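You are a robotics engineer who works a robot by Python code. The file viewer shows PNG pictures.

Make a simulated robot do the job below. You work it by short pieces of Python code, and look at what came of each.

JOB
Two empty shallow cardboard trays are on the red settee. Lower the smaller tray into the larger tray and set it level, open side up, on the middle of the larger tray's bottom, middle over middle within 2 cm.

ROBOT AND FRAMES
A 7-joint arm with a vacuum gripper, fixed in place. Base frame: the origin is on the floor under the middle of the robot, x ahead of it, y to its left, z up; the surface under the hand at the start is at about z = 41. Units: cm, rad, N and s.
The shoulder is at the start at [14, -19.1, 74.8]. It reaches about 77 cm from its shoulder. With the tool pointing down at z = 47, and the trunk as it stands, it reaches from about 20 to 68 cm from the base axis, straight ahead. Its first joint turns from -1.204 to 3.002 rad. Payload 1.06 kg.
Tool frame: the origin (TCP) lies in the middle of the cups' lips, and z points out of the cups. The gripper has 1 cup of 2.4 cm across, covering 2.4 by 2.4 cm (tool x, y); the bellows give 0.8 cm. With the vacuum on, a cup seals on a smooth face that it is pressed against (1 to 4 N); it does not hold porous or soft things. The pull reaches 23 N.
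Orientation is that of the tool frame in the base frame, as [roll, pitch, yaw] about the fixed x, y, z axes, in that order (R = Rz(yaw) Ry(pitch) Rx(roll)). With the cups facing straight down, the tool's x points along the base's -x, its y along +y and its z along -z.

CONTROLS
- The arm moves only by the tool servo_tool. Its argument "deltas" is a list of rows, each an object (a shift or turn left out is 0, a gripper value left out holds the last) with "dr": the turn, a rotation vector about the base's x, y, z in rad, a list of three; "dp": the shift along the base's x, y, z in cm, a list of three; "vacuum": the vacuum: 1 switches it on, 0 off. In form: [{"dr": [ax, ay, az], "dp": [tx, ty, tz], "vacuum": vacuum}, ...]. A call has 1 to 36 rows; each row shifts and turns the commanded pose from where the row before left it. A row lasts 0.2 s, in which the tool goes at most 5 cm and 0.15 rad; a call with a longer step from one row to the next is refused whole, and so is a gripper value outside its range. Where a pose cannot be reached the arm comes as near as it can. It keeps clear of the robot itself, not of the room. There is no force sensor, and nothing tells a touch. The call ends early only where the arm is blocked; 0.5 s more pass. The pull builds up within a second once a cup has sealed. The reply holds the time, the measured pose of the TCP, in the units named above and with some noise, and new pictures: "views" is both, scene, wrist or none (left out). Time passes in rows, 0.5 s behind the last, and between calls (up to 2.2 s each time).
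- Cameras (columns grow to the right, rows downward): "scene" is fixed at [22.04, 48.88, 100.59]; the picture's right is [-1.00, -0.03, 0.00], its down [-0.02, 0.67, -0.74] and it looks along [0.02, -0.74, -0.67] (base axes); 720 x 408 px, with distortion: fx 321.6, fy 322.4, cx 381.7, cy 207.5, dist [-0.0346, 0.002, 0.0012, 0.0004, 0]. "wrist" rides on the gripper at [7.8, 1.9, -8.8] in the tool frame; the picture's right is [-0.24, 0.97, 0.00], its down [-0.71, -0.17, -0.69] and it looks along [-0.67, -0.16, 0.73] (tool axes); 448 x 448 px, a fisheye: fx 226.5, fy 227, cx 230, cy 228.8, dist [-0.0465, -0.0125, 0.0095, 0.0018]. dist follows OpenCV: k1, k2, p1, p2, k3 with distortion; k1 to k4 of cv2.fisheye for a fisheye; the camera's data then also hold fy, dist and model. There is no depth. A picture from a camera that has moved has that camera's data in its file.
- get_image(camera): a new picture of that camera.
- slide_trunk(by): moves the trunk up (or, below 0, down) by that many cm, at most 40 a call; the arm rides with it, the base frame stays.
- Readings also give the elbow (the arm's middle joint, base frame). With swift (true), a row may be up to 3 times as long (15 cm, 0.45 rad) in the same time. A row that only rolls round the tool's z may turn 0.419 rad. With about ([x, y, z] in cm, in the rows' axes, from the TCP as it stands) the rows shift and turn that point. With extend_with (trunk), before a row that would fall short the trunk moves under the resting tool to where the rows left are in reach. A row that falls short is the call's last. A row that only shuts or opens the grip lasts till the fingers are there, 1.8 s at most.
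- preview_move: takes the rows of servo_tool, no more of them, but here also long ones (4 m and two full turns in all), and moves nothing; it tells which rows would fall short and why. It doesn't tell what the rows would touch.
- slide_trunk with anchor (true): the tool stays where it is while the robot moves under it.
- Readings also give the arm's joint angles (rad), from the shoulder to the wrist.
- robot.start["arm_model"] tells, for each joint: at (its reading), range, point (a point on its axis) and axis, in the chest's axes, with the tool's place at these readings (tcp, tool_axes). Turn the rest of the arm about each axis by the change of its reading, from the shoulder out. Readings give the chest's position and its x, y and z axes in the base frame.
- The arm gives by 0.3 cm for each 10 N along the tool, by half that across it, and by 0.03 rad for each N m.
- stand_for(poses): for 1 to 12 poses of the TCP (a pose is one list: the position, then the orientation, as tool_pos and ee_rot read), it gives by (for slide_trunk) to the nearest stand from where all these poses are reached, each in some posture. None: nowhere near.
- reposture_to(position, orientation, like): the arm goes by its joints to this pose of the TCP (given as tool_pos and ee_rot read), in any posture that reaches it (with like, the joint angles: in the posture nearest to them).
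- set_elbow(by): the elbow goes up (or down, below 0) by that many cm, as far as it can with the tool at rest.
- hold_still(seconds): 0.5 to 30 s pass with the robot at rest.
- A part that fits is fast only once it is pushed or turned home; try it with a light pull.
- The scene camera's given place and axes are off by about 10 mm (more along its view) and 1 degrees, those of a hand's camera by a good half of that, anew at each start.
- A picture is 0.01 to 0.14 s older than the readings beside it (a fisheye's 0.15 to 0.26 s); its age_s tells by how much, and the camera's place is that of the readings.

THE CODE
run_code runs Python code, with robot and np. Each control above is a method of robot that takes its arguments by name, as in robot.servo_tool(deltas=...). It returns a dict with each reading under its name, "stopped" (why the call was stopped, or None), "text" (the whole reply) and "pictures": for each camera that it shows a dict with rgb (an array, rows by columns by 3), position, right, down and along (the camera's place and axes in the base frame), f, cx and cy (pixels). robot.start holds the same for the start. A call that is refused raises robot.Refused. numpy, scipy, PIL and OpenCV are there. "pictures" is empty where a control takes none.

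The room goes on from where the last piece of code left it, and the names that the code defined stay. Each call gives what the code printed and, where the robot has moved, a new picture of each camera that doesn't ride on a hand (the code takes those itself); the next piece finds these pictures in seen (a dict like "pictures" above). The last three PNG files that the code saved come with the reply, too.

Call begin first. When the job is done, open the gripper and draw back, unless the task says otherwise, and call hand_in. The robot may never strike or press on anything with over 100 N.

Request:
begin()

```text
The code runs in /workdir/runs/start0.
t: 0.0
tool_pos: [51.66, -19.65, 69.01]
ee_rot: [3.141, 0.0, 3.141]
joint angles: [2.36, 0.836, -1.108, 1.634, -1.564, 2.011, -2.347]
elbow: [35.79, -39.89, 75.61]
trunk travel left (down, up): [-5.0, 44.2]
chest position: [12.64, -0.05, 76.37]
chest axes: [[0.6816, 0.0, -0.7317], [0.0, 1.0, 0.0], [0.7317, 0.0, 0.6816]]
at 0 s; pictures: scene
```

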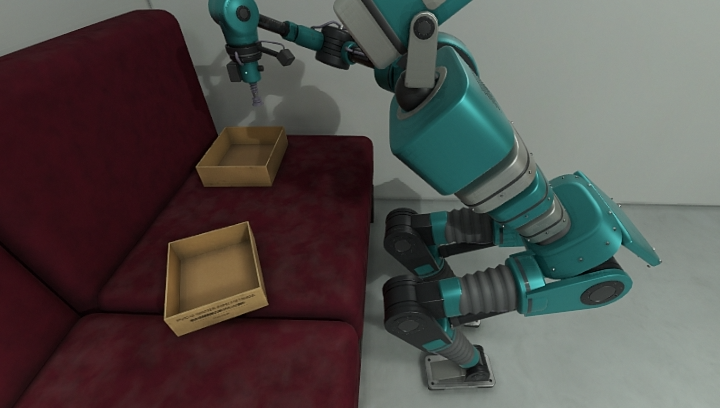

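```python
import cv2, json
from PIL import Image
print(robot.start.keys())
print(robot.start['arm_model'])
s=robot.get_image(camera='scene'); w=robot.get_image(camera='wrist')
print(s['text']); print(w['text'])
S0=s['pictures']['scene']; W0=w['pictures']['wrist']
for p in (S0,W0):
    print({k:v for k,v in p.items() if k!='rgb'})
def save(p,name,sc=2,crop=None):
    a=p['rgb'] if isinstance(p,dict) else p
    if crop: a=a[crop[1]:crop[3],crop[0]:crop[2]]
    Image.fromarray(np.asarray(a,dtype=np.uint8)).resize((int(a.shape[1]*sc),int(a.shape[0]*sc)),Image.BICUBIC).save(name)
save(S0,'s.png',4,(130,100,330,360)); save(W0,'w.png',2)
```

```text
dict_keys(['stopped', 'text', 't', 'tool_pos', 'ee_rot', 'joint angles', 'elbow', 'trunk travel left (down, up)', 'chest position', 'chest axes', 'pictures', 'arm_model'])
{'at': [2.36003, 0.83566, -1.10846, 1.63363, -1.56451, 2.00992, -2.34712], 'range': [[-1.15192, 2.96706], [-0.40143, 2.56563], [-2.56563, 2.56563], [0.03491, 2.51327], [-2.86234, 2.86234], [-2.00713, 2.00713], [-3.00197, 3.00197]], 'point': [[2.0, -12.44, 0.0], [2.0, -19.14, 0.0], [6.27, -25.85, 4.31], [16.68, -39.79, 16.62], [19.14, -36.05, 24.84], [18.55, -19.67, 36.01], [22.57, -19.67, 32.26]], 'axis': [[0.0, -1.0, 0.0], [0.7099, 0.0, -0.7044], [0.4724, -0.7417, 0.4761], [-0.8683, -0.2991, 0.3956], [0.1211, 0.6456, 0.754], [-0.4863, 0.7008, -0.5219], [0.7317, 0.0001, -0.6816]], 'slides': [False, False, False, False, False, False, False], 'tcp': [31.94, -19.67, 23.54], 'tool_axes': [[-0.6816, 0.0001, -0.7317], [-0.0001, 1.0, 0.0001], [0.7317, 0.0001, -0.6816]]}
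taken
taken
{'position': array([ 22.04,  48.88, 100.59]), 'right': array([-0.9996, -0.0283,  0.    ]), 'down': array([-0.019 ,  0.6719, -0.7404]), 'along': array([ 0.0209, -0.7401, -0.6722]), 'f': 321.6, 'cx': 381.7, 'cy': 207.5, 'fy': 322.4, 'dist': array([-0.0346,  0.002 ,  0.0012,  0.0004,  0.    ]), 'model': 'radial', 'age_s': 0.114}
{'position': array([ 43.89, -17.78,  77.76]), 'right': array([ 0.2351,  0.9719, -0.001 ]), 'down': array([ 0.7082, -0.1706,  0.6851]), 'along': array([ 0.6657, -0.1618, -0.7284]), 'f': 226.5, 'cx': 230.0, 'cy': 228.8, 'fy': 227.0, 'dist': array([-0.0465, -0.0125,  0.0095,  0.0018]), 'model': 'fisheye', 'age_s': 0.176}
at 0 s; pictures: s.png, w.png
```

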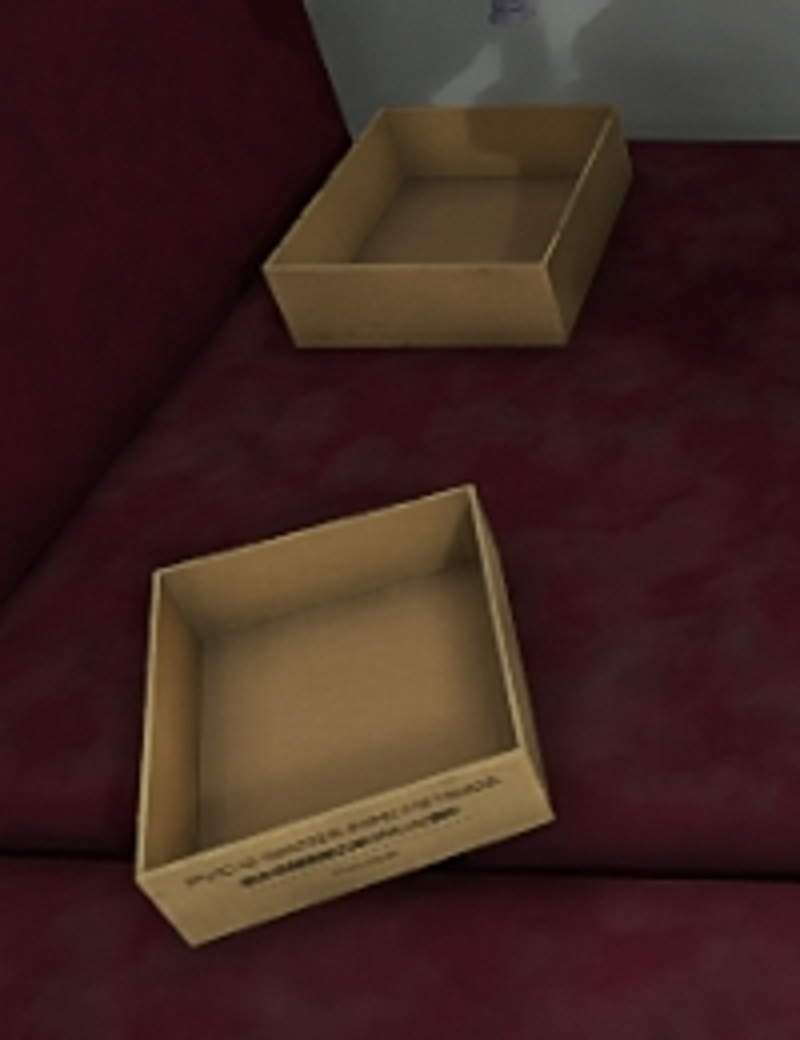

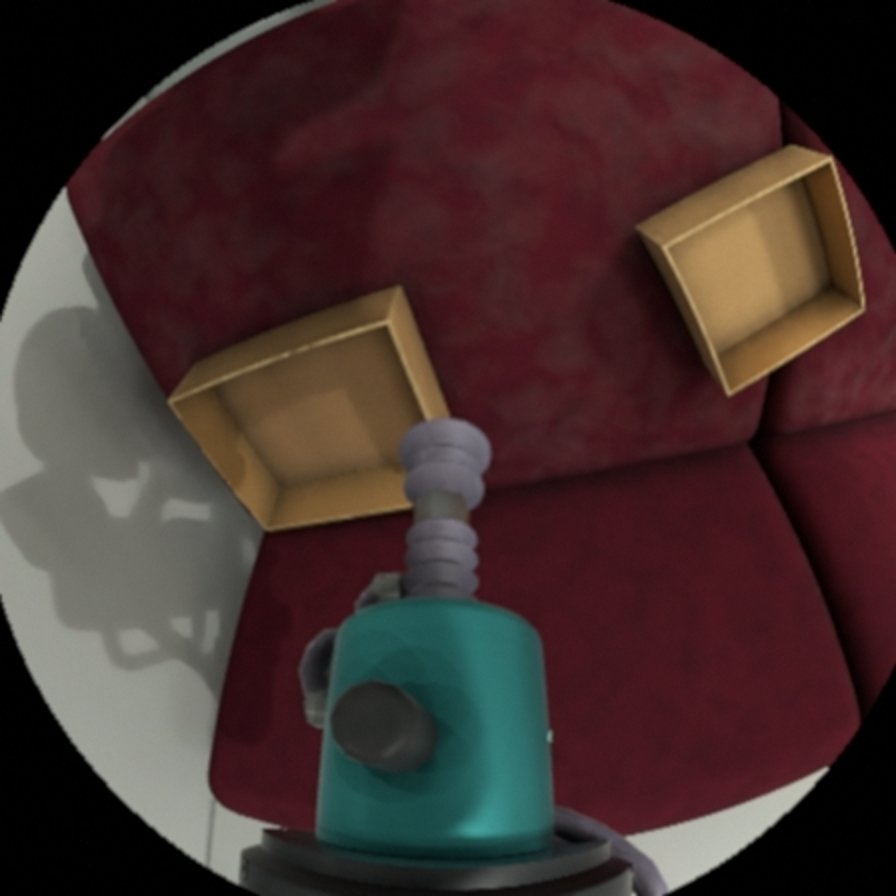

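```python
from scipy.optimize import least_squares
from scipy.spatial.transform import Rotation as Rot
def KD(p): return np.array([[p['f'],0,p['cx']],[0,p['fy'],p['cy']],[0,0,1.]]),np.array(p['dist'],float)
def RC(p):
    R=np.array([p['right'],p['down'],p['along']],float); u,_,vt=np.linalg.svd(R); return u@vt
def ray(p,uv):
    K,D=KD(p); a=np.array(uv,float).reshape(-1,1,2)
    n=(cv2.fisheye.undistortPoints(a,K,D) if p['model']=='fisheye' else cv2.undistortPoints(a,K,D)).reshape(-1,2)
    d=np.c_[n,np.ones(len(n))]@RC(p); d/=np.linalg.norm(d,axis=1)[:,None]
    return d[0] if np.ndim(uv)==1 else d
def proj(p,X):
    X=np.atleast_2d(X); c=(X-p['position'])@RC(p).T; K,D=KD(p)
    if p['model']=='fisheye':
        r=np.hypot(c[:,0],c[:,1]); th=np.arctan2(r,c[:,2]); td=th*(1+D[0]*th**2+D[1]*th**4+D[2]*th**6+D[3]*th**8)
        return np.c_[K[0,0]*td*c[:,0]/r+K[0,2],K[1,1]*td*c[:,1]/r+K[1,2]]
    return cv2.projectPoints(c,np.zeros(3),np.zeros(3),K,D)[0].reshape(-1,2)
def tri(obs):
    A=np.zeros((3,3));b=np.zeros(3)
    for p,uv in obs:
        d=ray(p,uv);M=np.eye(3)-np.outer(d,d);A+=M;b+=M@p['position']
    X=np.linalg.solve(A,b)
    return X,[np.round(np.linalg.norm(np.cross(X-p['position'],ray(p,uv))),2) for p,uv in obs]
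def onz(p,uv,z):
    d=ray(p,uv); return p['position']+d*(z-p['position'][2])/d[2]
sp=lambda x,y:(130+(x+.5)/4-.5,100+(y+.5)/4-.5)
wp=lambda x,y:((x+.5)/2-.5,(y+.5)/2-.5)
np.set_printoptions(precision=2,suppress=True)
for n,a,b in [('A--',(614,106),(172,402)),('A-+',(545,265),(390,321)),('A+-',(383,108),(268,529)),('Ab-+',(567,344),(401,287)),
 ('B--',(472,486),(665,247)),('B-+',(522,748),(832,160)),('B++',(138,876),(863,308)),('B+-',(157,572),(729,393)),('Bb-+',(554,819),(793,145))]:
    print(n,*tri([(S0,sp(*a)),(W0,wp(*b))]))
print(proj(W0,[51.66,-19.65,69.01])*2, proj(S0,[51.66,-19.65,69.01]))
```

```text
A-- [ 58.08 -49.64  47.74] [np.float64(0.43), np.float64(0.43)]
A-+ [ 57.14 -26.25  47.58] [np.float64(0.34), np.float64(0.34)]
A+- [ 79.39 -51.05  46.31] [np.float64(0.45), np.float64(0.45)]
Ab-+ [ 57.2  -26.27  40.38] [np.float64(0.33), np.float64(0.33)]
B-- [55.37 -4.73 46.62] [np.float64(0.35), np.float64(0.35)]
B-+ [46.87 13.3  46.61] [np.float64(0.21), np.float64(0.21)]
B++ [62.37 20.78 46.35] [np.float64(0.53), np.float64(0.53)]
B+- [70.97  2.66 46.41] [np.float64(0.55), np.float64(0.55)]
Bb-+ [46.6  13.56 40.56] [np.float64(0.27), np.float64(0.27)]
[[460.69 450.97]] [[260.27 105.38]]
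at 0 s; pictures: none, as the robot has not moved
```

```python
import math
def Rof(r): return Rot.from_euler('xyz',r['ee_rot'])
def down(yaw): return [math.pi,0,math.pi+yaw]
for P in ([59,8,41],[59,8,55],[68,-38.5,41],[68,-38.5,52],[66,-37,52],[64,-35,52]):
    print(P,robot.stand_for(poses=[P+down(0)]))
for P in ([59,8,41],[68,-38.5,41],[68,-38.5,52]):
    print(robot.preview_move(deltas=[{'dp':list(np.array(P)-[51.66,-19.65,69.01])}]))
```

```text
[59, 8, 41] {'stopped': None, 'text': 'by: 0.0', 'by': 0.0, 'pictures': {}}
[59, 8, 55] {'stopped': None, 'text': 'by: 0.0', 'by': 0.0, 'pictures': {}}
[68, -38.5, 41] {'stopped': None, 'text': 'by: None', 'by': None, 'pictures': {}}
[68, -38.5, 52] {'stopped': None, 'text': 'by: None', 'by': None, 'pictures': {}}
[66, -37, 52] {'stopped': None, 'text': 'by: 0.0', 'by': 0.0, 'pictures': {}}
[64, -35, 52] {'stopped': None, 'text': 'by: 0.0', 'by': 0.0, 'pictures': {}}
{'stopped': None, 'text': 'every row is in reach', 'every row is in reach': '', 'pictures': {}}
{'stopped': None, 'text': 'would fall short: row 1 (row 1: joint 7 at its end (1 is at the shoulder); short by 11.0 cm and 0.0 rad; another posture of the arm reaches the last pose; with extend_with the robot looks for a place from which the rows are in reach)', 'would fall short': 'row 1 (row 1: joint 7 at its end (1 is at the shoulder); short by 11.0 cm and 0.0 rad; another posture of the arm reaches the last pose; with extend_with the robot looks for a place from which the rows are in reach)', 'pictures': {}}
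{'stopped': None, 'text': 'would fall short: row 1 (row 1: joint 7 at its end (1 is at the shoulder); short by 8.4 cm and 0.0 rad; another posture of the arm reaches the last pose; with extend_with the robot looks for a place from which the rows are in reach)', 'would fall short': 'row 1 (row 1: joint 7 at its end (1 is at the shoulder); short by 8.4 cm and 0.0 rad; another posture of the arm reaches the last pose; with extend_with the robot looks for a place from which the rows are in reach)', 'pictures': {}}
at 0 s; pictures: scene
```

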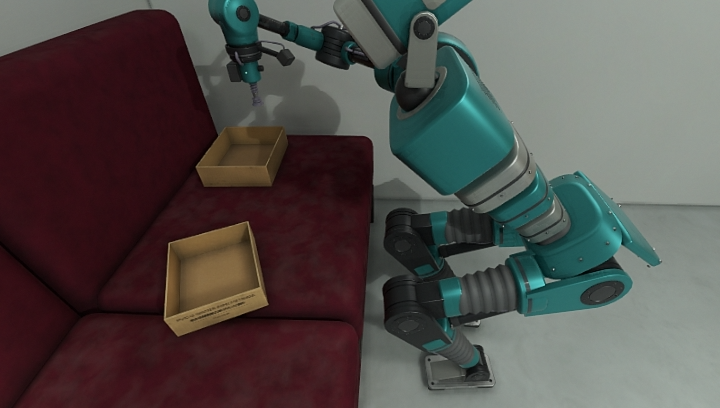

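```python
cmd={'p':np.array([51.66,-19.65,69.01]),'R':Rot.from_euler('xyz',[math.pi,0,math.pi])}
def Rd(yaw): return Rot.from_euler('z',yaw)*Rot.from_euler('xyz',[math.pi,0,math.pi])
def rows_to(p,R=None,step=2.5,rstep=0.1,frm=None):
    f=frm or cmd
    p=np.array(p,float); R=f['R'] if R is None else R
    dp=p-f['p']; dr=(R*f['R'].inv()).as_rotvec()
    n=max(1,int(math.ceil(max(np.linalg.norm(dp)/step,np.linalg.norm(dr)/rstep))))
    return [{'dp':[float(v) for v in dp/n],'dr':[float(v) for v in dr/n]} for _ in range(n)],p,R
last={}
def show(r):
    print('t',r['t'],'pos',r['tool_pos'],'rot',r['ee_rot'],'q',r['joint angles'],'elbow',r['elbow'],'trunk',r['trunk travel left (down, up)'],'stopped',r['stopped'])
def go(p,R=None,step=2.5,rstep=0.1,check=True):
    rows,p,R=rows_to(p,R,step,rstep)
    assert len(rows)<=36,len(rows)
    if check:
        pv=robot.preview_move(deltas=rows)
        if 'every row' not in pv['text']:
            print('NOT MOVED',pv['text']); return None
    r=robot.servo_tool(deltas=rows)
    cmd['p']=p;cmd['R']=R; last['r']=r
    show(r)
    if r['stopped'] or np.linalg.norm(np.array(r['tool_pos'])-p)>0.5: print('!!',r['text'])
    return r
views=[W0]
def snap(name=None,sc=2):
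    robot.hold_still(seconds=0.5)
    w=robot.get_image(camera='wrist')['pictures']['wrist']; views.append(w)
    if name: save(w,name,sc)
    print('view',len(views)-1,w['position'])
    return w
if go([58,-32,62],Rd(0)): snap('v1.png')
if go([55,-12,62],Rd(0)): snap('v2.png')
if go([55,6,62],Rd(0)): snap('v3.png')
```

```text
t 1.9 pos [57.86, -32.06, 61.84] rot [3.139, -0.001, 3.141] q [2.363, 0.997, -1.346, 1.299, -1.639, 1.763, -2.848] elbow [32.95, -43.01, 74.5] trunk [-5.0, 44.2] stopped None
view 1 [ 50.16 -30.12  70.68]
t 4.7 pos [54.91, -11.86, 61.94] rot [-3.141, 0.0, 3.141] q [2.381, 0.641, -1.37, 1.522, -1.59, 1.766, -2.264] elbow [39.84, -34.86, 74.61] trunk [-5.0, 44.2] stopped None
view 2 [ 47.17 -10.15  70.76]
t 7.1 pos [54.92, 6.0, 61.81] rot [-3.141, -0.001, 3.141] q [2.414, 0.106, -1.408, 1.169, -1.614, 1.733, -2.079] elbow [44.07, -19.4, 76.01] trunk [-5.0, 44.2] stopped None
view 3 [47.1   7.94 70.82]
at 8 s; pictures: scene, v1.png, v2.png, v3.png
```

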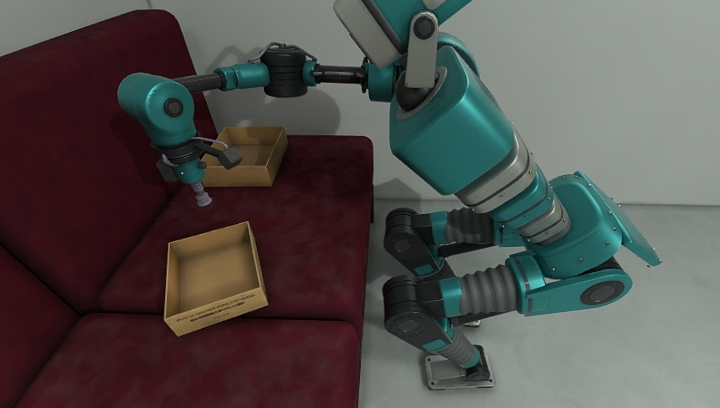

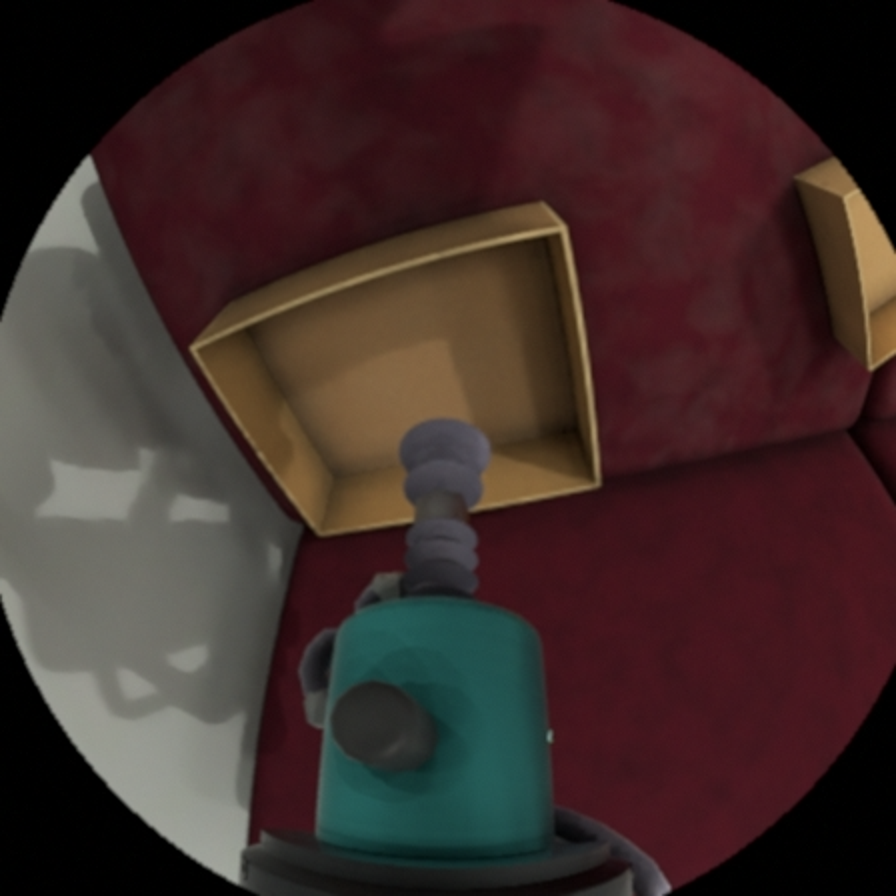

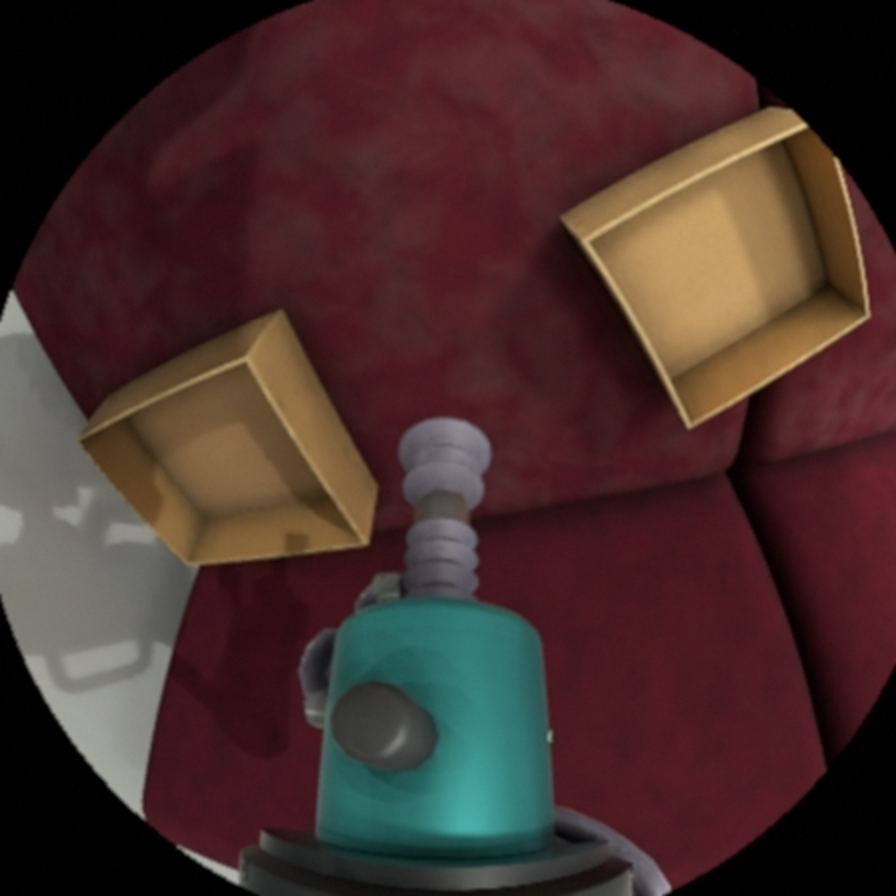

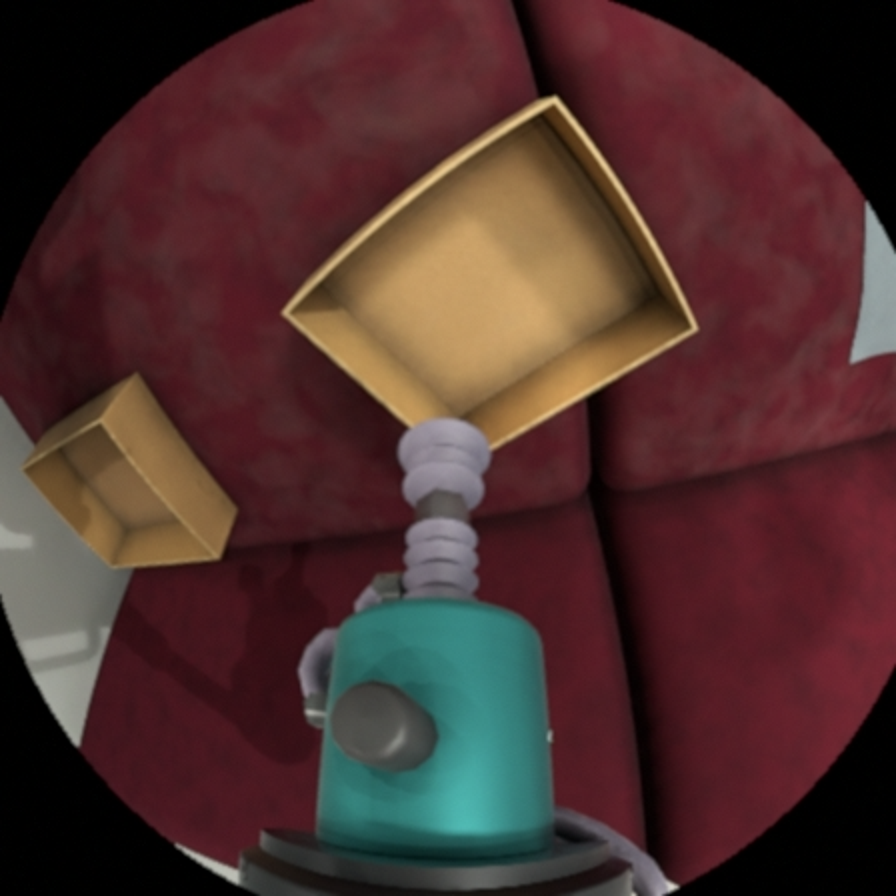

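```python
if go([56,4,60],Rd(-1.2)): snap('v4.png')
if go([57,-16,62],Rd(-1.2)): snap('v5.png')
if go([61,-34,60],Rd(-0.8)): snap('v6.png')
```

```text
t 10.5 pos [55.96, 3.99, 59.8] rot [-3.137, 0.001, 1.945] q [2.365, 0.162, -1.405, 1.192, -1.653, 1.714, -0.923] elbow [44.25, -21.38, 74.33] trunk [-5.0, 44.2] stopped None
view 4 [54.84 11.81 68.71]
t 13.2 pos [56.87, -16.13, 61.89] rot [-3.141, -0.001, 1.939] q [2.379, 0.712, -1.374, 1.449, -1.602, 1.756, -1.204] elbow [38.33, -36.68, 75.21] trunk [-5.0, 44.2] stopped None
view 5 [55.95 -8.05 70.74]
t 15.7 pos [60.79, -34.12, 59.9] rot [-3.139, -0.001, 2.342] q [2.347, 0.932, -1.363, 1.108, -1.672, 1.714, -2.175] elbow [34.19, -41.79, 74.42] trunk [-5.0, 44.2] stopped None
view 6 [ 56.84 -27.07  68.76]
at 16 s; pictures: scene, v4.png, v5.png, v6.png
```

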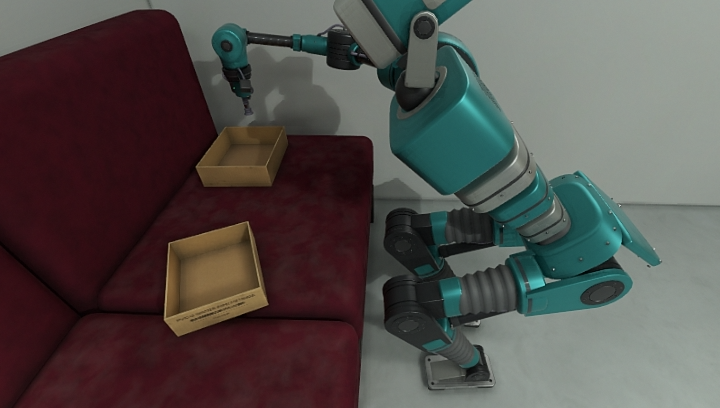

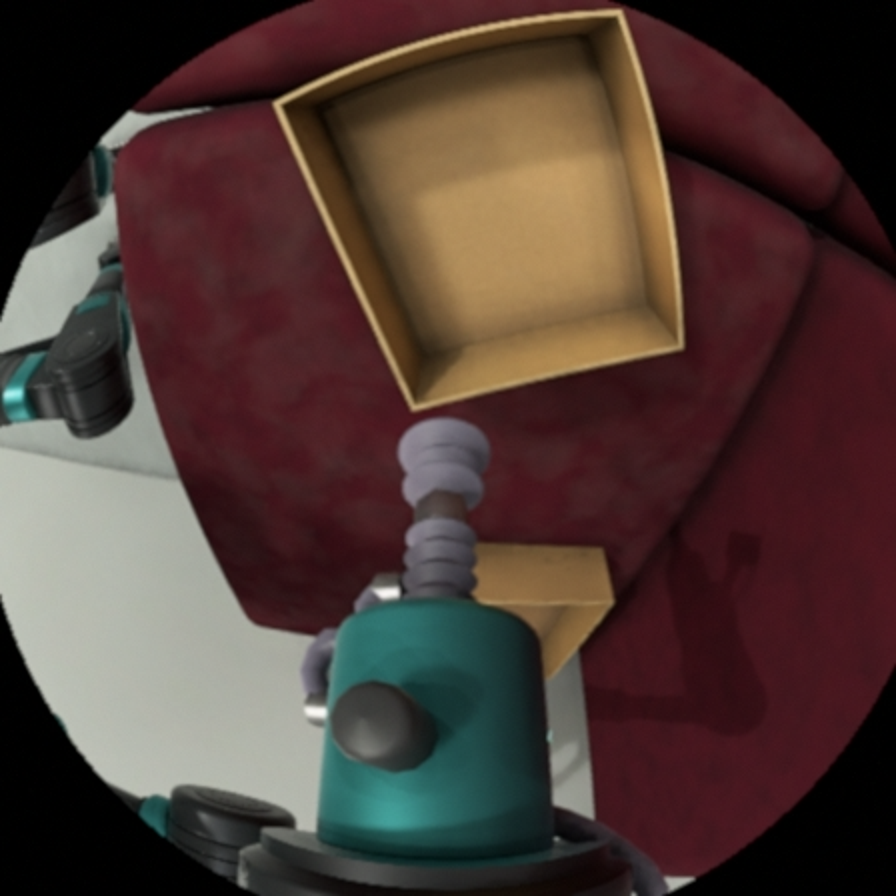

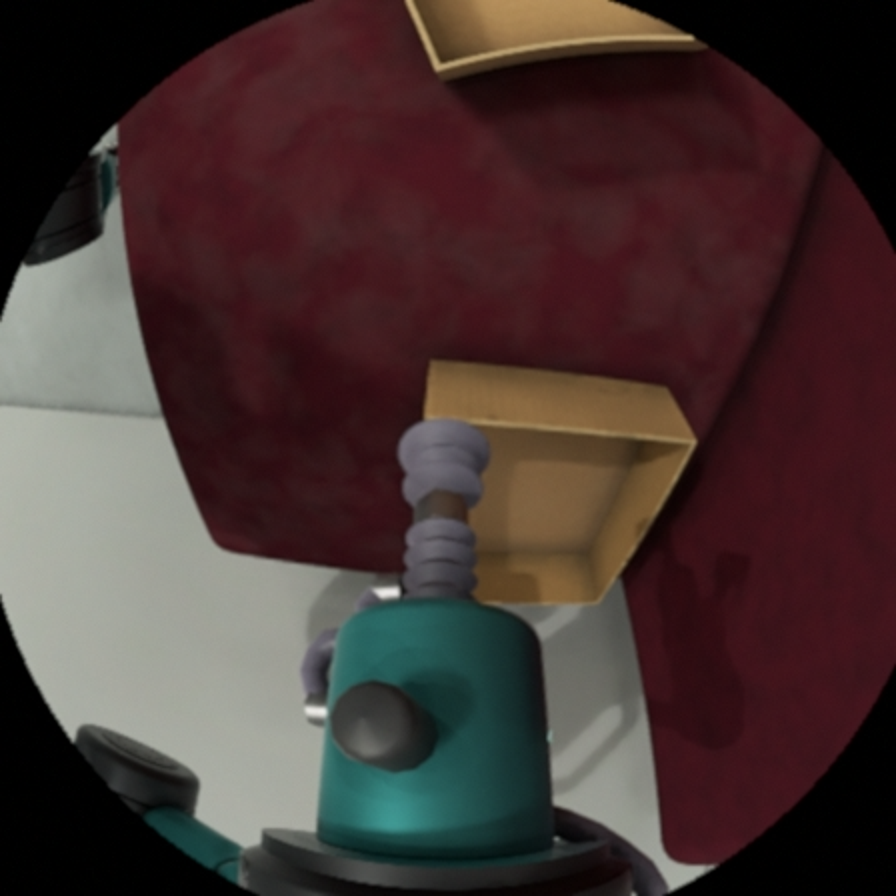

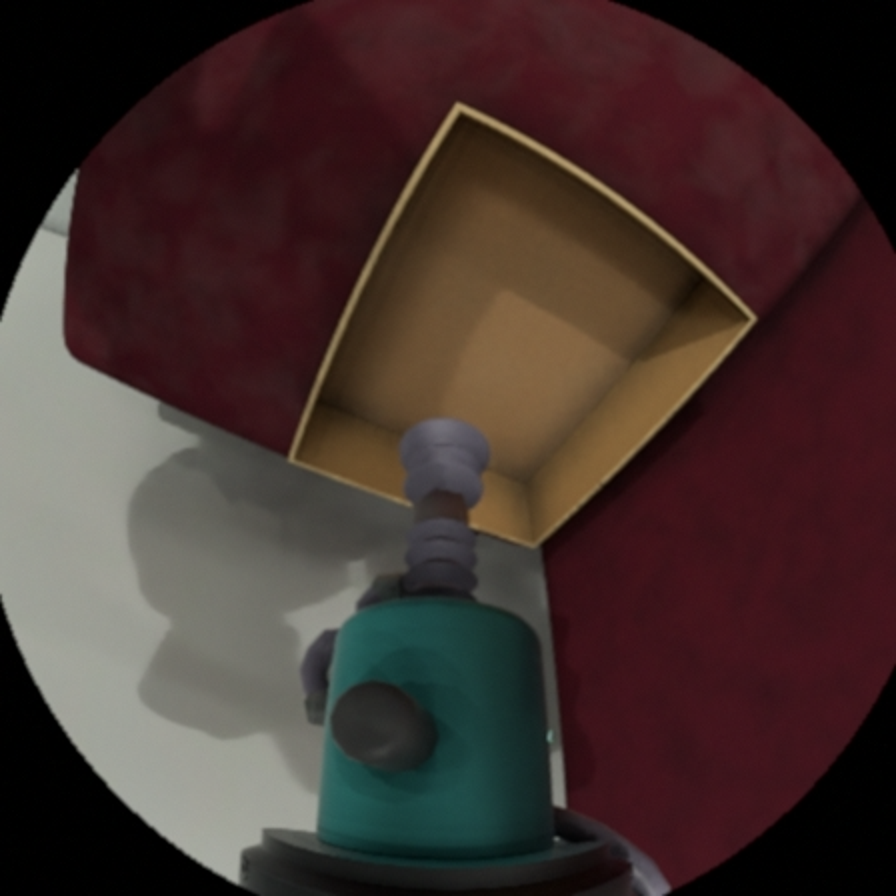

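```python
obs={0:{'A--':(169,402),'A-+':(390,320),'A+-':(267,531),'Ab-+':(401,286),'B--':(664,246),'B-+':(833,158),'B++':(865,309),'B+-':(729,395),'Bb--':(636,229),'Bb-+':(793,145)},
1:{'A--':(191,348),'A-+':(567,225),'A++':(601,487),'A+-':(320,536),'Ab-+':(544,201),'B--':(846,196),'B+-':(870,371),'Bb--':(794,177)},
2:{'A--':(80,439),'A-+':(247,358),'A++':(369,545),'A+-':(191,565),'Ab-+':(283,310),'Ab++':(378,489),'B--':(587,240),'B+-':(690,429),'B++':(870,316),'Bb--':(560,218)},
3:{'B--':(282,313),'B-+':(556,96),'B++':(698,328),'A--':(23,467),'A-+':(102,421),'A++':(219,559),'A+-':(113,568),'Ab-+':(137,373),'Ab++':(237,510)},
4:{'B-+':(274,102),'B++':(622,10),'B+-':(684,349),'B--':(414,411),'A++':(614,602),'Ab++':(603,548)},
5:{'A++':(697,441),'A+-':(598,604),'Ab-+':(431,360),'Ab++':(667,387),'B--':(440,72)},
6:{'A-+':(458,101),'A++':(757,319),'A+-':(537,548),'A--':(288,460)}}
sobs={'A+-':(382,107),'A--':(616,105),'A-+':(546,266),'A++':(264,268),'Ab++':(297,347),'Ab-+':(567,345),'Ab--':(633,172),
'B+-':(155,571),'B--':(473,484),'B-+':(523,749),'B++':(136,877),'Bb++':(194,946),'Bb-+':(555,819)}
def corner(b,n):
    # b: cx,cy,z0,yaw,lx,ly,h,rx,ry
    sx=1 if n[-2]=='+' else -1; sy=1 if n[-1]=='+' else -1
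    z=0 if 'b' in n else b[6]
    return np.array(b[:3])+Rot.from_euler('xyz',[b[7],b[8],b[3]]).apply([sx*b[4]/2,sy*b[5]/2,z])
def corr(p,c):
    q=dict(p);R=RC(p); q['position']=np.array(p['position'])+R.T@c[:3]
    R2=Rot.from_rotvec(c[3:6]).as_matrix()@R; q['right'],q['down'],q['along']=R2
    return q
tcp0=np.array([51.66,-19.65,69.01])
def res(x,detail=False):
    box={'A':x[:9],'B':x[9:18]}; cw=x[18:24]; cs=x[24:30]; out=[]
    for i,o in obs.items():
        e=x[30+6*i:36+6*i]
        p=corr(corr(views[i],cw),e)
        for n,uv in o.items():
            d=proj(p,corner(box[n[0]],n))[0]-wp(*uv); out+=list(d/0.6)
            if detail and np.abs(d).max()>1: print(i,n,d)
        out+=list(e[:3]/0.05)+list(e[3:]/0.002)
    p=corr(S0,cs)
    for n,uv in sobs.items():
        d=proj(p,corner(box[n[0]],n))[0]-sp(*uv); out+=list(d/0.4)
        if detail and np.abs(d).max()>0.7: print('s',n,d)
    out+=list((proj(corr(W0,cw),tcp0)[0]-wp(445,451))/2.0)
    out+=list(cw[:3]/0.5)+list(cw[3:]/0.01)+list(cs[:3]/1.0)+list(cs[3:]/0.017)
    return np.array(out)
x0=np.r_[68,-38,40.5,0,21,23,7,0,0, 59,8,40.5,0.43,17.3,20,6,0,0, np.zeros(12+6*7)]
sol=least_squares(res,x0); X=sol.x
np.set_printoptions(precision=3,suppress=True)
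sd=np.sqrt(np.diag(np.linalg.inv(sol.jac.T@sol.jac)))
print('A',X[:9],sd[:9]);print('B',X[9:18],sd[9:18]);print('cw',X[18:24],sd[18:24]);print('cs',X[24:30]); print(np.sqrt(np.mean(res(X,True)**2)))
```

```text
A [ 66.728 -37.234  41.298   0.037  19.88   23.77    6.884  -0.001   0.001] [0.087 0.083 0.22  0.003 0.07  0.107 0.063 0.004 0.005]
B [57.995  7.864 41.127  0.444 16.848 19.916  6.046 -0.     0.003] [0.079 0.077 0.2   0.002 0.068 0.063 0.082 0.004 0.005]
cw [ 0.391  0.019 -0.31   0.001  0.001  0.004] [0.068 0.111 0.16  0.003 0.002 0.002]
cs [-0.483  0.94   1.659 -0.014 -0.008 -0.001]
0 Bb-- [ 0.224 -1.181]
2 A-- [-1.504  0.454]
2 B-- [-1.433  0.594]
3 A-+ [-0.742 -1.076]
s Ab-- [-0.103  1.094]
0.6968637473112692
at 16 s; pictures: none, as the robot has not moved
```

```python
A=X[:9].copy();B=X[9:18].copy();CW=X[18:24].copy();CS=X[24:30].copy()
yA=-0.7; yB=yA+(B[3]-A[3])
def prev(path):
    f=dict(cmd);rows=[]
    for p,y in path:
        r,pp,RR=rows_to(p,Rd(y),step=400,rstep=3,frm=f); rows+=r; f={'p':pp,'R':RR}
    return robot.preview_move(deltas=rows)['text']
for d in (0,1,2):
  print(d,prev([([A[0]+d,A[1],z],yA) for z in (56,52,48,44,41)]))
print(prev([([B[0],B[1],60],yB),([B[0],B[1],40.5],yB),([B[0],B[1],54],yB),([60,-15,54],yA),([A[0],A[1],53],yA),([A[0],A[1],41],yA)]))
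for d in (0,0.5,1,2):
  print(d,robot.stand_for(poses=[[A[0]+d,A[1],z]+down(yA) for z in (53,41)])['text'])
```

```text
0 every row is in reach
1 would fall short: row 5 (row 5: joint 4 at its end (1 is at the shoulder); short by 1.0 cm and 0.0 rad; another posture of the arm reaches the last pose; with extend_with the robot looks for a place from which the rows are in reach)
2 would fall short: row 4, 5 (row 4: joint 4 at its end (1 is at the shoulder); short by 2.1 cm and 0.0 rad; the last pose is in reach with the trunk moved by -5.0 cm; with extend_with the robot looks for a place from which the rows are in reach)
every row is in reach
0 by: None
0.5 by: None
1 by: None
2 by: None
at 16 s; pictures: scene
```

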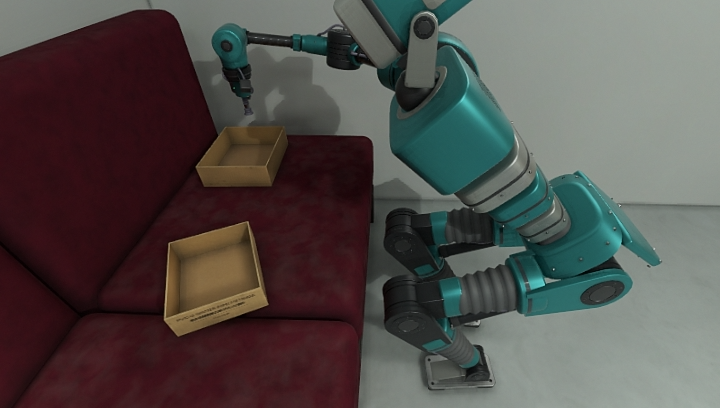

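```python
def draw(p,boxes,name,sc=2,crop=None,pts=()):
    a=np.asarray(p['rgb'],np.uint8); im=cv2.resize(a,None,fx=sc,fy=sc,interpolation=cv2.INTER_CUBIC)
    for b,col in boxes:
        for e in [('--','-+'),('-+','++'),('++','+-'),('+-','--')]:
            for pre in ('A','Ab'):
                P=np.linspace(corner(b,pre+e[0]),corner(b,pre+e[1]),15 if pre=='A' else 5)
                for u in (proj(p,P)+.5)*sc-.5:
                    if np.all(np.abs(u)<5000): cv2.circle(im,(int(round(u[0])),int(round(u[1]))),1,col,-1)
    for P in pts:
        u=(proj(p,P)[0]+.5)*sc-.5; cv2.drawMarker(im,(int(u[0]),int(u[1])),(255,255,0),cv2.MARKER_CROSS,10,1)
    if crop: im=im[crop[1]*sc:crop[3]*sc,crop[0]*sc:crop[2]*sc]
    Image.fromarray(im).save(name)
if go([65.7,-36.9,54],Rd(yA)):
    w=snap(); draw(corr(w,CW),[(A,(0,255,0))],'v7.png')
    if go([65.7,-36.9,47],Rd(yA),step=1.5):
        w=snap(); draw(corr(w,CW),[(A,(0,255,0))],'v8.png')
        s=robot.get_image(camera='scene')['pictures']['scene']; draw(corr(s,CS),[(A,(0,255,0))],'s.png',5,(160,50,330,210),[last['r']['tool_pos']])
```

```text
t 17.4 pos [65.7, -36.98, 53.73] rot [3.141, -0.001, 2.44] q [2.271, 0.754, -1.379, 0.681, -1.71, 1.573, -2.522] elbow [37.63, -37.46, 72.61] trunk [-5.0, 44.2] stopped None
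view 7 [ 61.   -30.59  62.51]
t 19.2 pos [65.64, -36.85, 46.78] rot [3.141, 0.0, 2.438] q [2.142, 0.712, -1.374, 0.606, -1.705, 1.435, -2.555] elbow [38.27, -36.79, 69.53] trunk [-5.0, 44.2] stopped None
view 8 [ 60.95 -30.32  55.73]
at 20 s; pictures: scene, v7.png, v8.png, s.png
```

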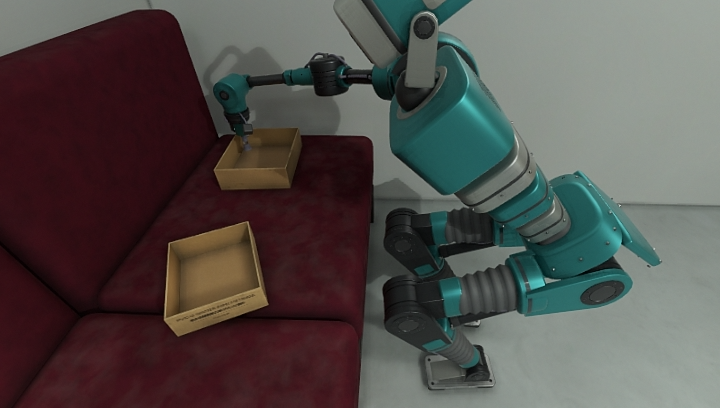

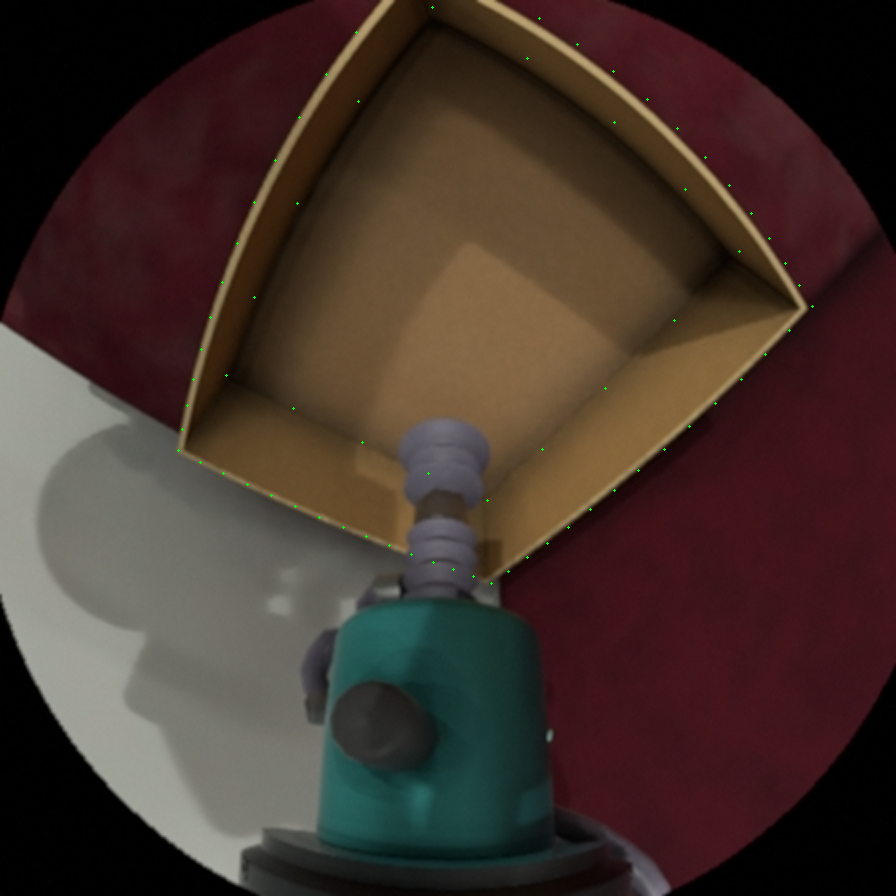

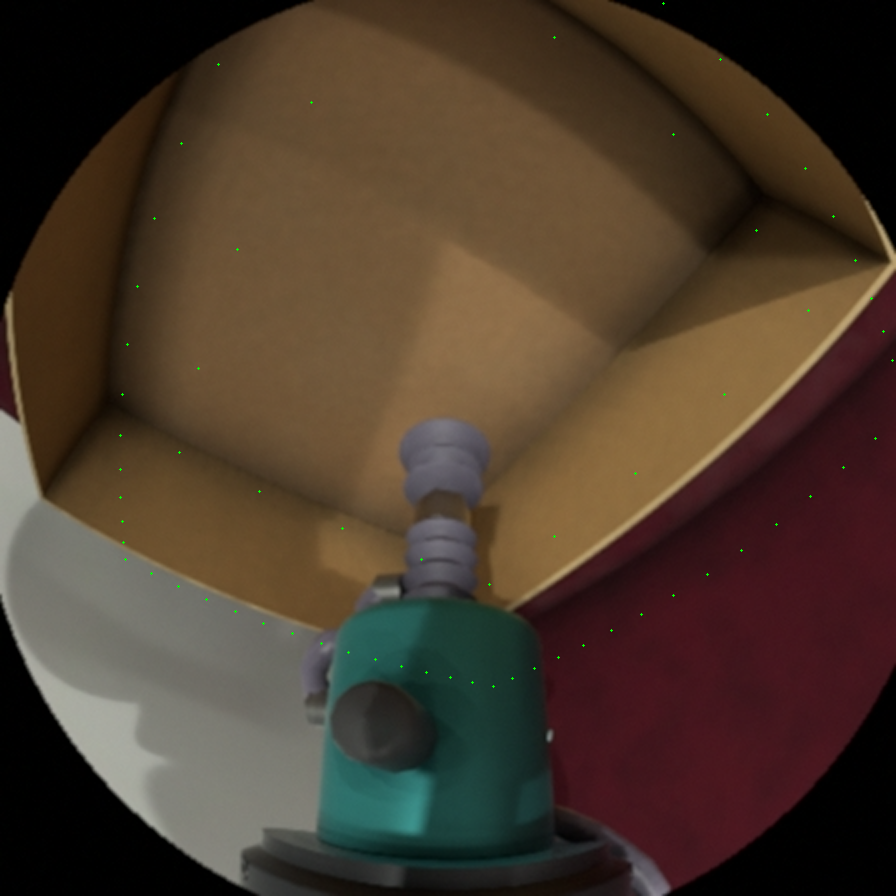

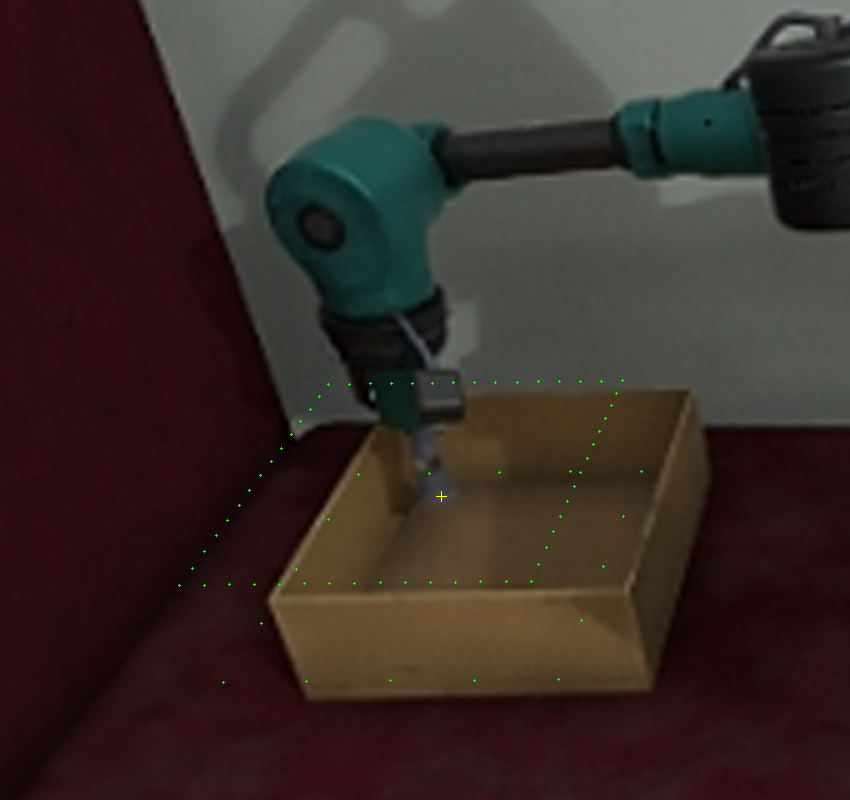

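```python
s1=robot.get_image(camera='scene')['pictures']['scene']
r=robot.hold_still(seconds=2); show(r)
s2=robot.get_image(camera='scene')['pictures']['scene']
w=snap()
print('wrist change',np.abs(cv2.GaussianBlur(w['rgb'].astype(np.float32)-views[8]['rgb'].astype(np.float32),(0,0),2)).max())
print('scene change',np.abs(cv2.GaussianBlur(s2['rgb'].astype(np.float32)-s1['rgb'].astype(np.float32),(0,0),2))[100:350,150:330].max())
if go([65.7,-36.9,54],Rd(yA),step=1.5):
    snap('v10.png')
    if go([61,-34,60],Rd(-0.8)): snap('v11.png')
S1=robot.get_image(camera='scene')['pictures']['scene']; save(S1,'s.png',4,(130,100,330,360))
```

```text
t 21.7 pos [65.63, -36.85, 46.81] rot [3.141, 0.0, 2.438] q [2.143, 0.714, -1.374, 0.607, -1.705, 1.435, -2.555] elbow [37.89, -36.63, 69.28] trunk [-5.0, 44.2] stopped None
view 9 [ 60.95 -30.33  55.73]
wrist change 16.118364
scene change 2.1481318
t 23.7 pos [65.71, -37.01, 53.86] rot [3.141, 0.0, 2.438] q [2.269, 0.757, -1.372, 0.689, -1.717, 1.576, -2.517] elbow [37.84, -37.92, 72.55] trunk [-5.0, 44.2] stopped None
view 10 [ 60.99 -30.4   62.69]
t 25.4 pos [61.0, -34.02, 59.81] rot [3.14, 0.001, 2.337] q [2.353, 0.932, -1.382, 1.11, -1.662, 1.7, -2.166] elbow [33.94, -41.47, 75.11] trunk [-5.0, 44.2] stopped None
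view 11 [ 56.76 -27.13  68.69]
at 26 s; pictures: scene, v10.png, v11.png, s.png
```

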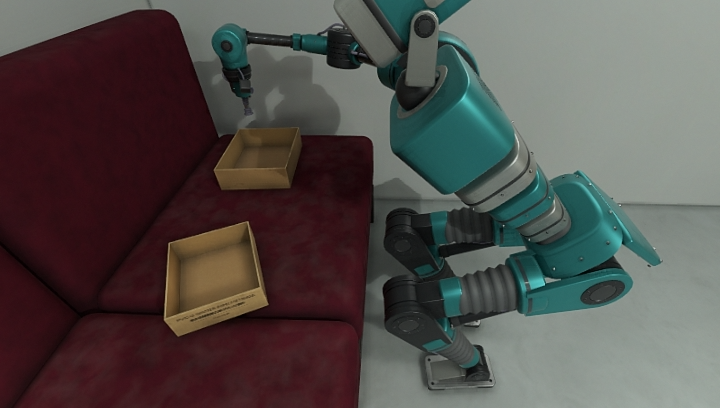

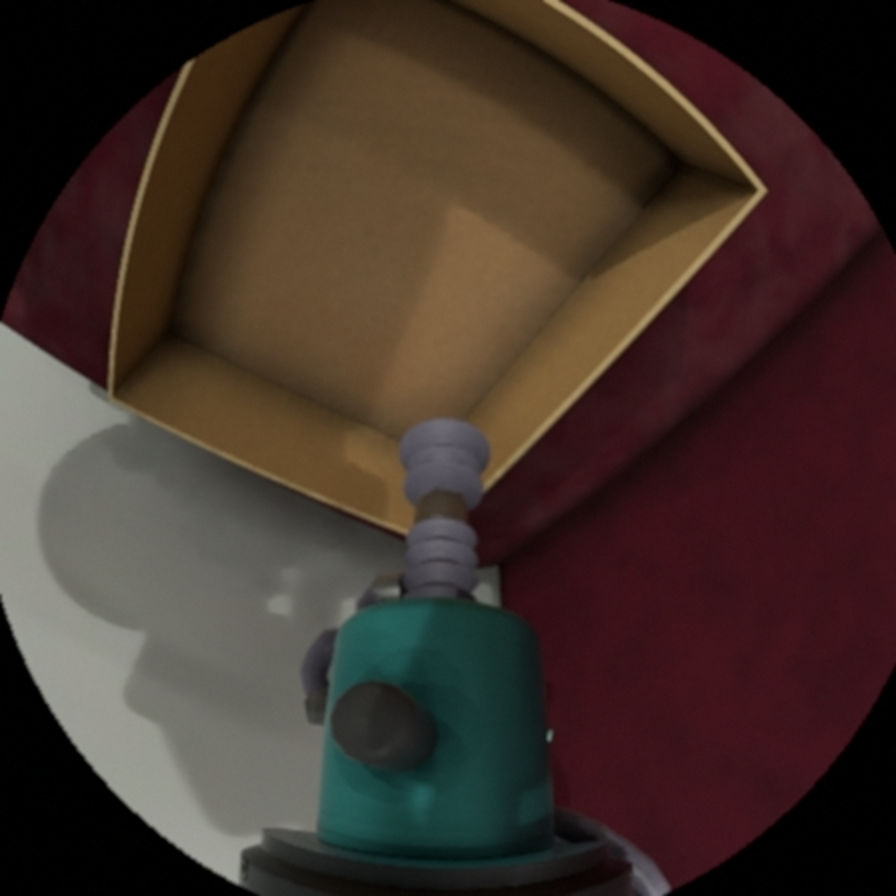

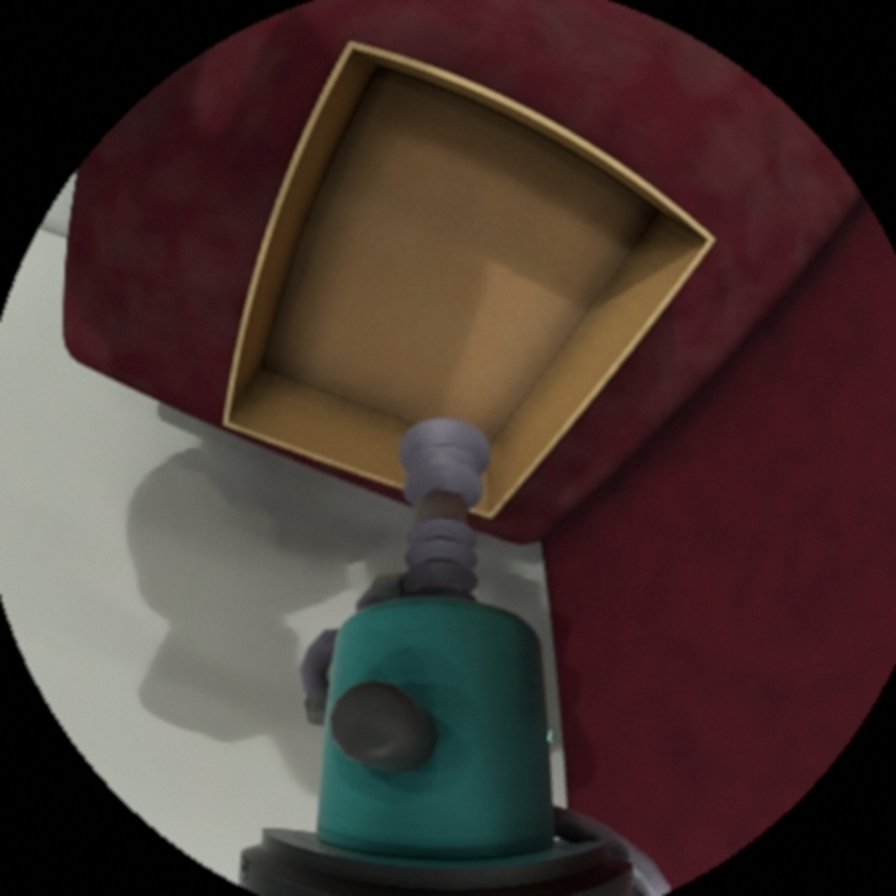

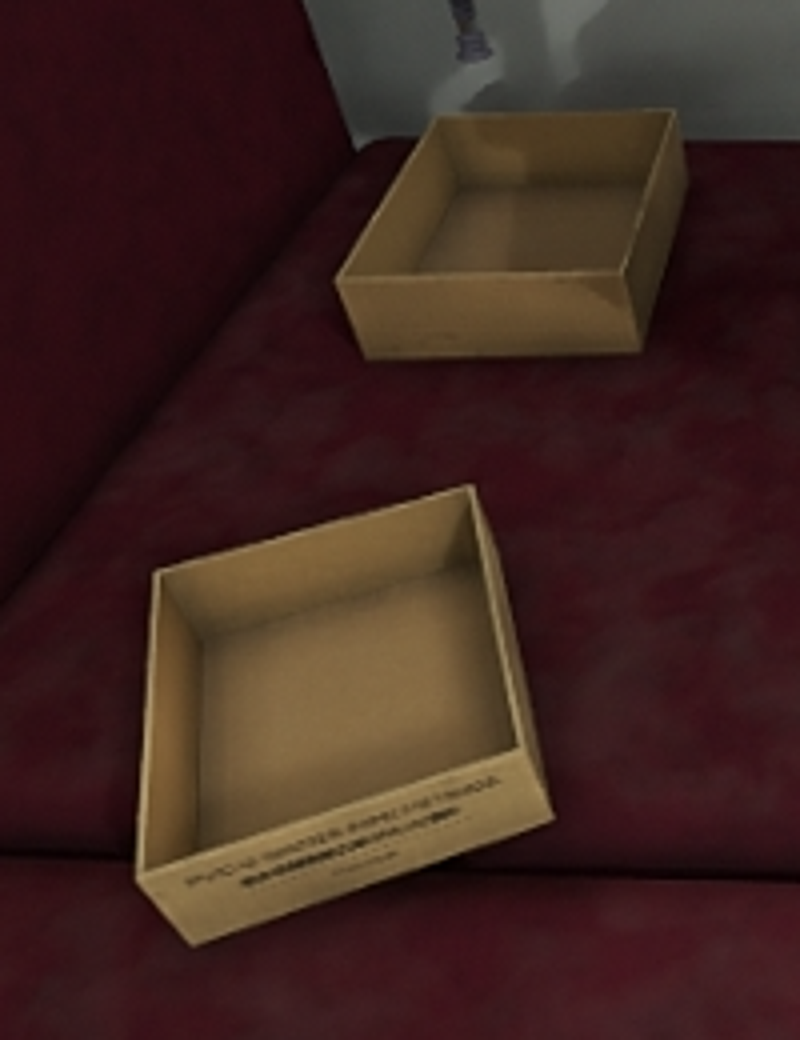

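```python
obs2={8:{'A--':(41,497)},10:{'A--':(108,398),'A++':(768,190)},11:{'A--':(223,424),'A-+':(350,41),'A++':(715,239),'A+-':(493,518)}}
sobs2={'A+-':(438,115),'A--':(676,109),'A-+':(624,273),'A++':(334,279),'Ab++':(365,360),'Ab-+':(641,352),'Ab--':(689,182)}
def fitpose(b0,obsw,obss,scene,free=(0,1,3)):
    def f(x):
        b=b0.copy(); b[list(free)]=x; out=[]
        for i,o in obsw.items():
            p=corr(views[i],CW)
            for n,uv in o.items(): out+=list(proj(p,corner(b,n))[0]-wp(*uv))
        for n,uv in obss.items(): out+=list(proj(corr(scene,CS),corner(b,n))[0]-sp(*uv))
        return np.array(out)
    s=least_squares(f,b0[list(free)]); b=b0.copy(); b[list(free)]=s.x
    print(b,'rms',np.sqrt(np.mean(s.fun**2)),'max',np.abs(s.fun).max()); return b
A0=A.copy()
fitpose(A0,obs2,{},S1); fitpose(A0,{},sobs2,S1); A=fitpose(A0,obs2,sobs2,S1)
print('shift',A[:2]-A0[:2],np.linalg.norm(A[:2]-A0[:2]),'turn',np.degrees(A[3]-A0[3]))
draw(corr(views[10],CW),[(A,(0,255,0))],'a.png'); draw(corr(views[9],CW),[(A,(0,255,0))],'b.png')
```

```text
[ 61.189 -36.25   41.298   0.065  19.88   23.77    6.884  -0.001   0.001] rms 0.7694968044036277 max 1.6320778203308919
[ 61.259 -36.071  41.298   0.06   19.88   23.77    6.884  -0.001   0.001] rms 0.2595744284979987 max 0.48630455714581444
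[ 61.206 -36.232  41.298   0.065  19.88   23.77    6.884  -0.001   0.001] rms 0.6390414337049768 max 1.5250123688472854
shift [-5.522  1.002] 5.611953548071861 turn 1.582992086037554
at 26 s; pictures: a.png, b.png
```

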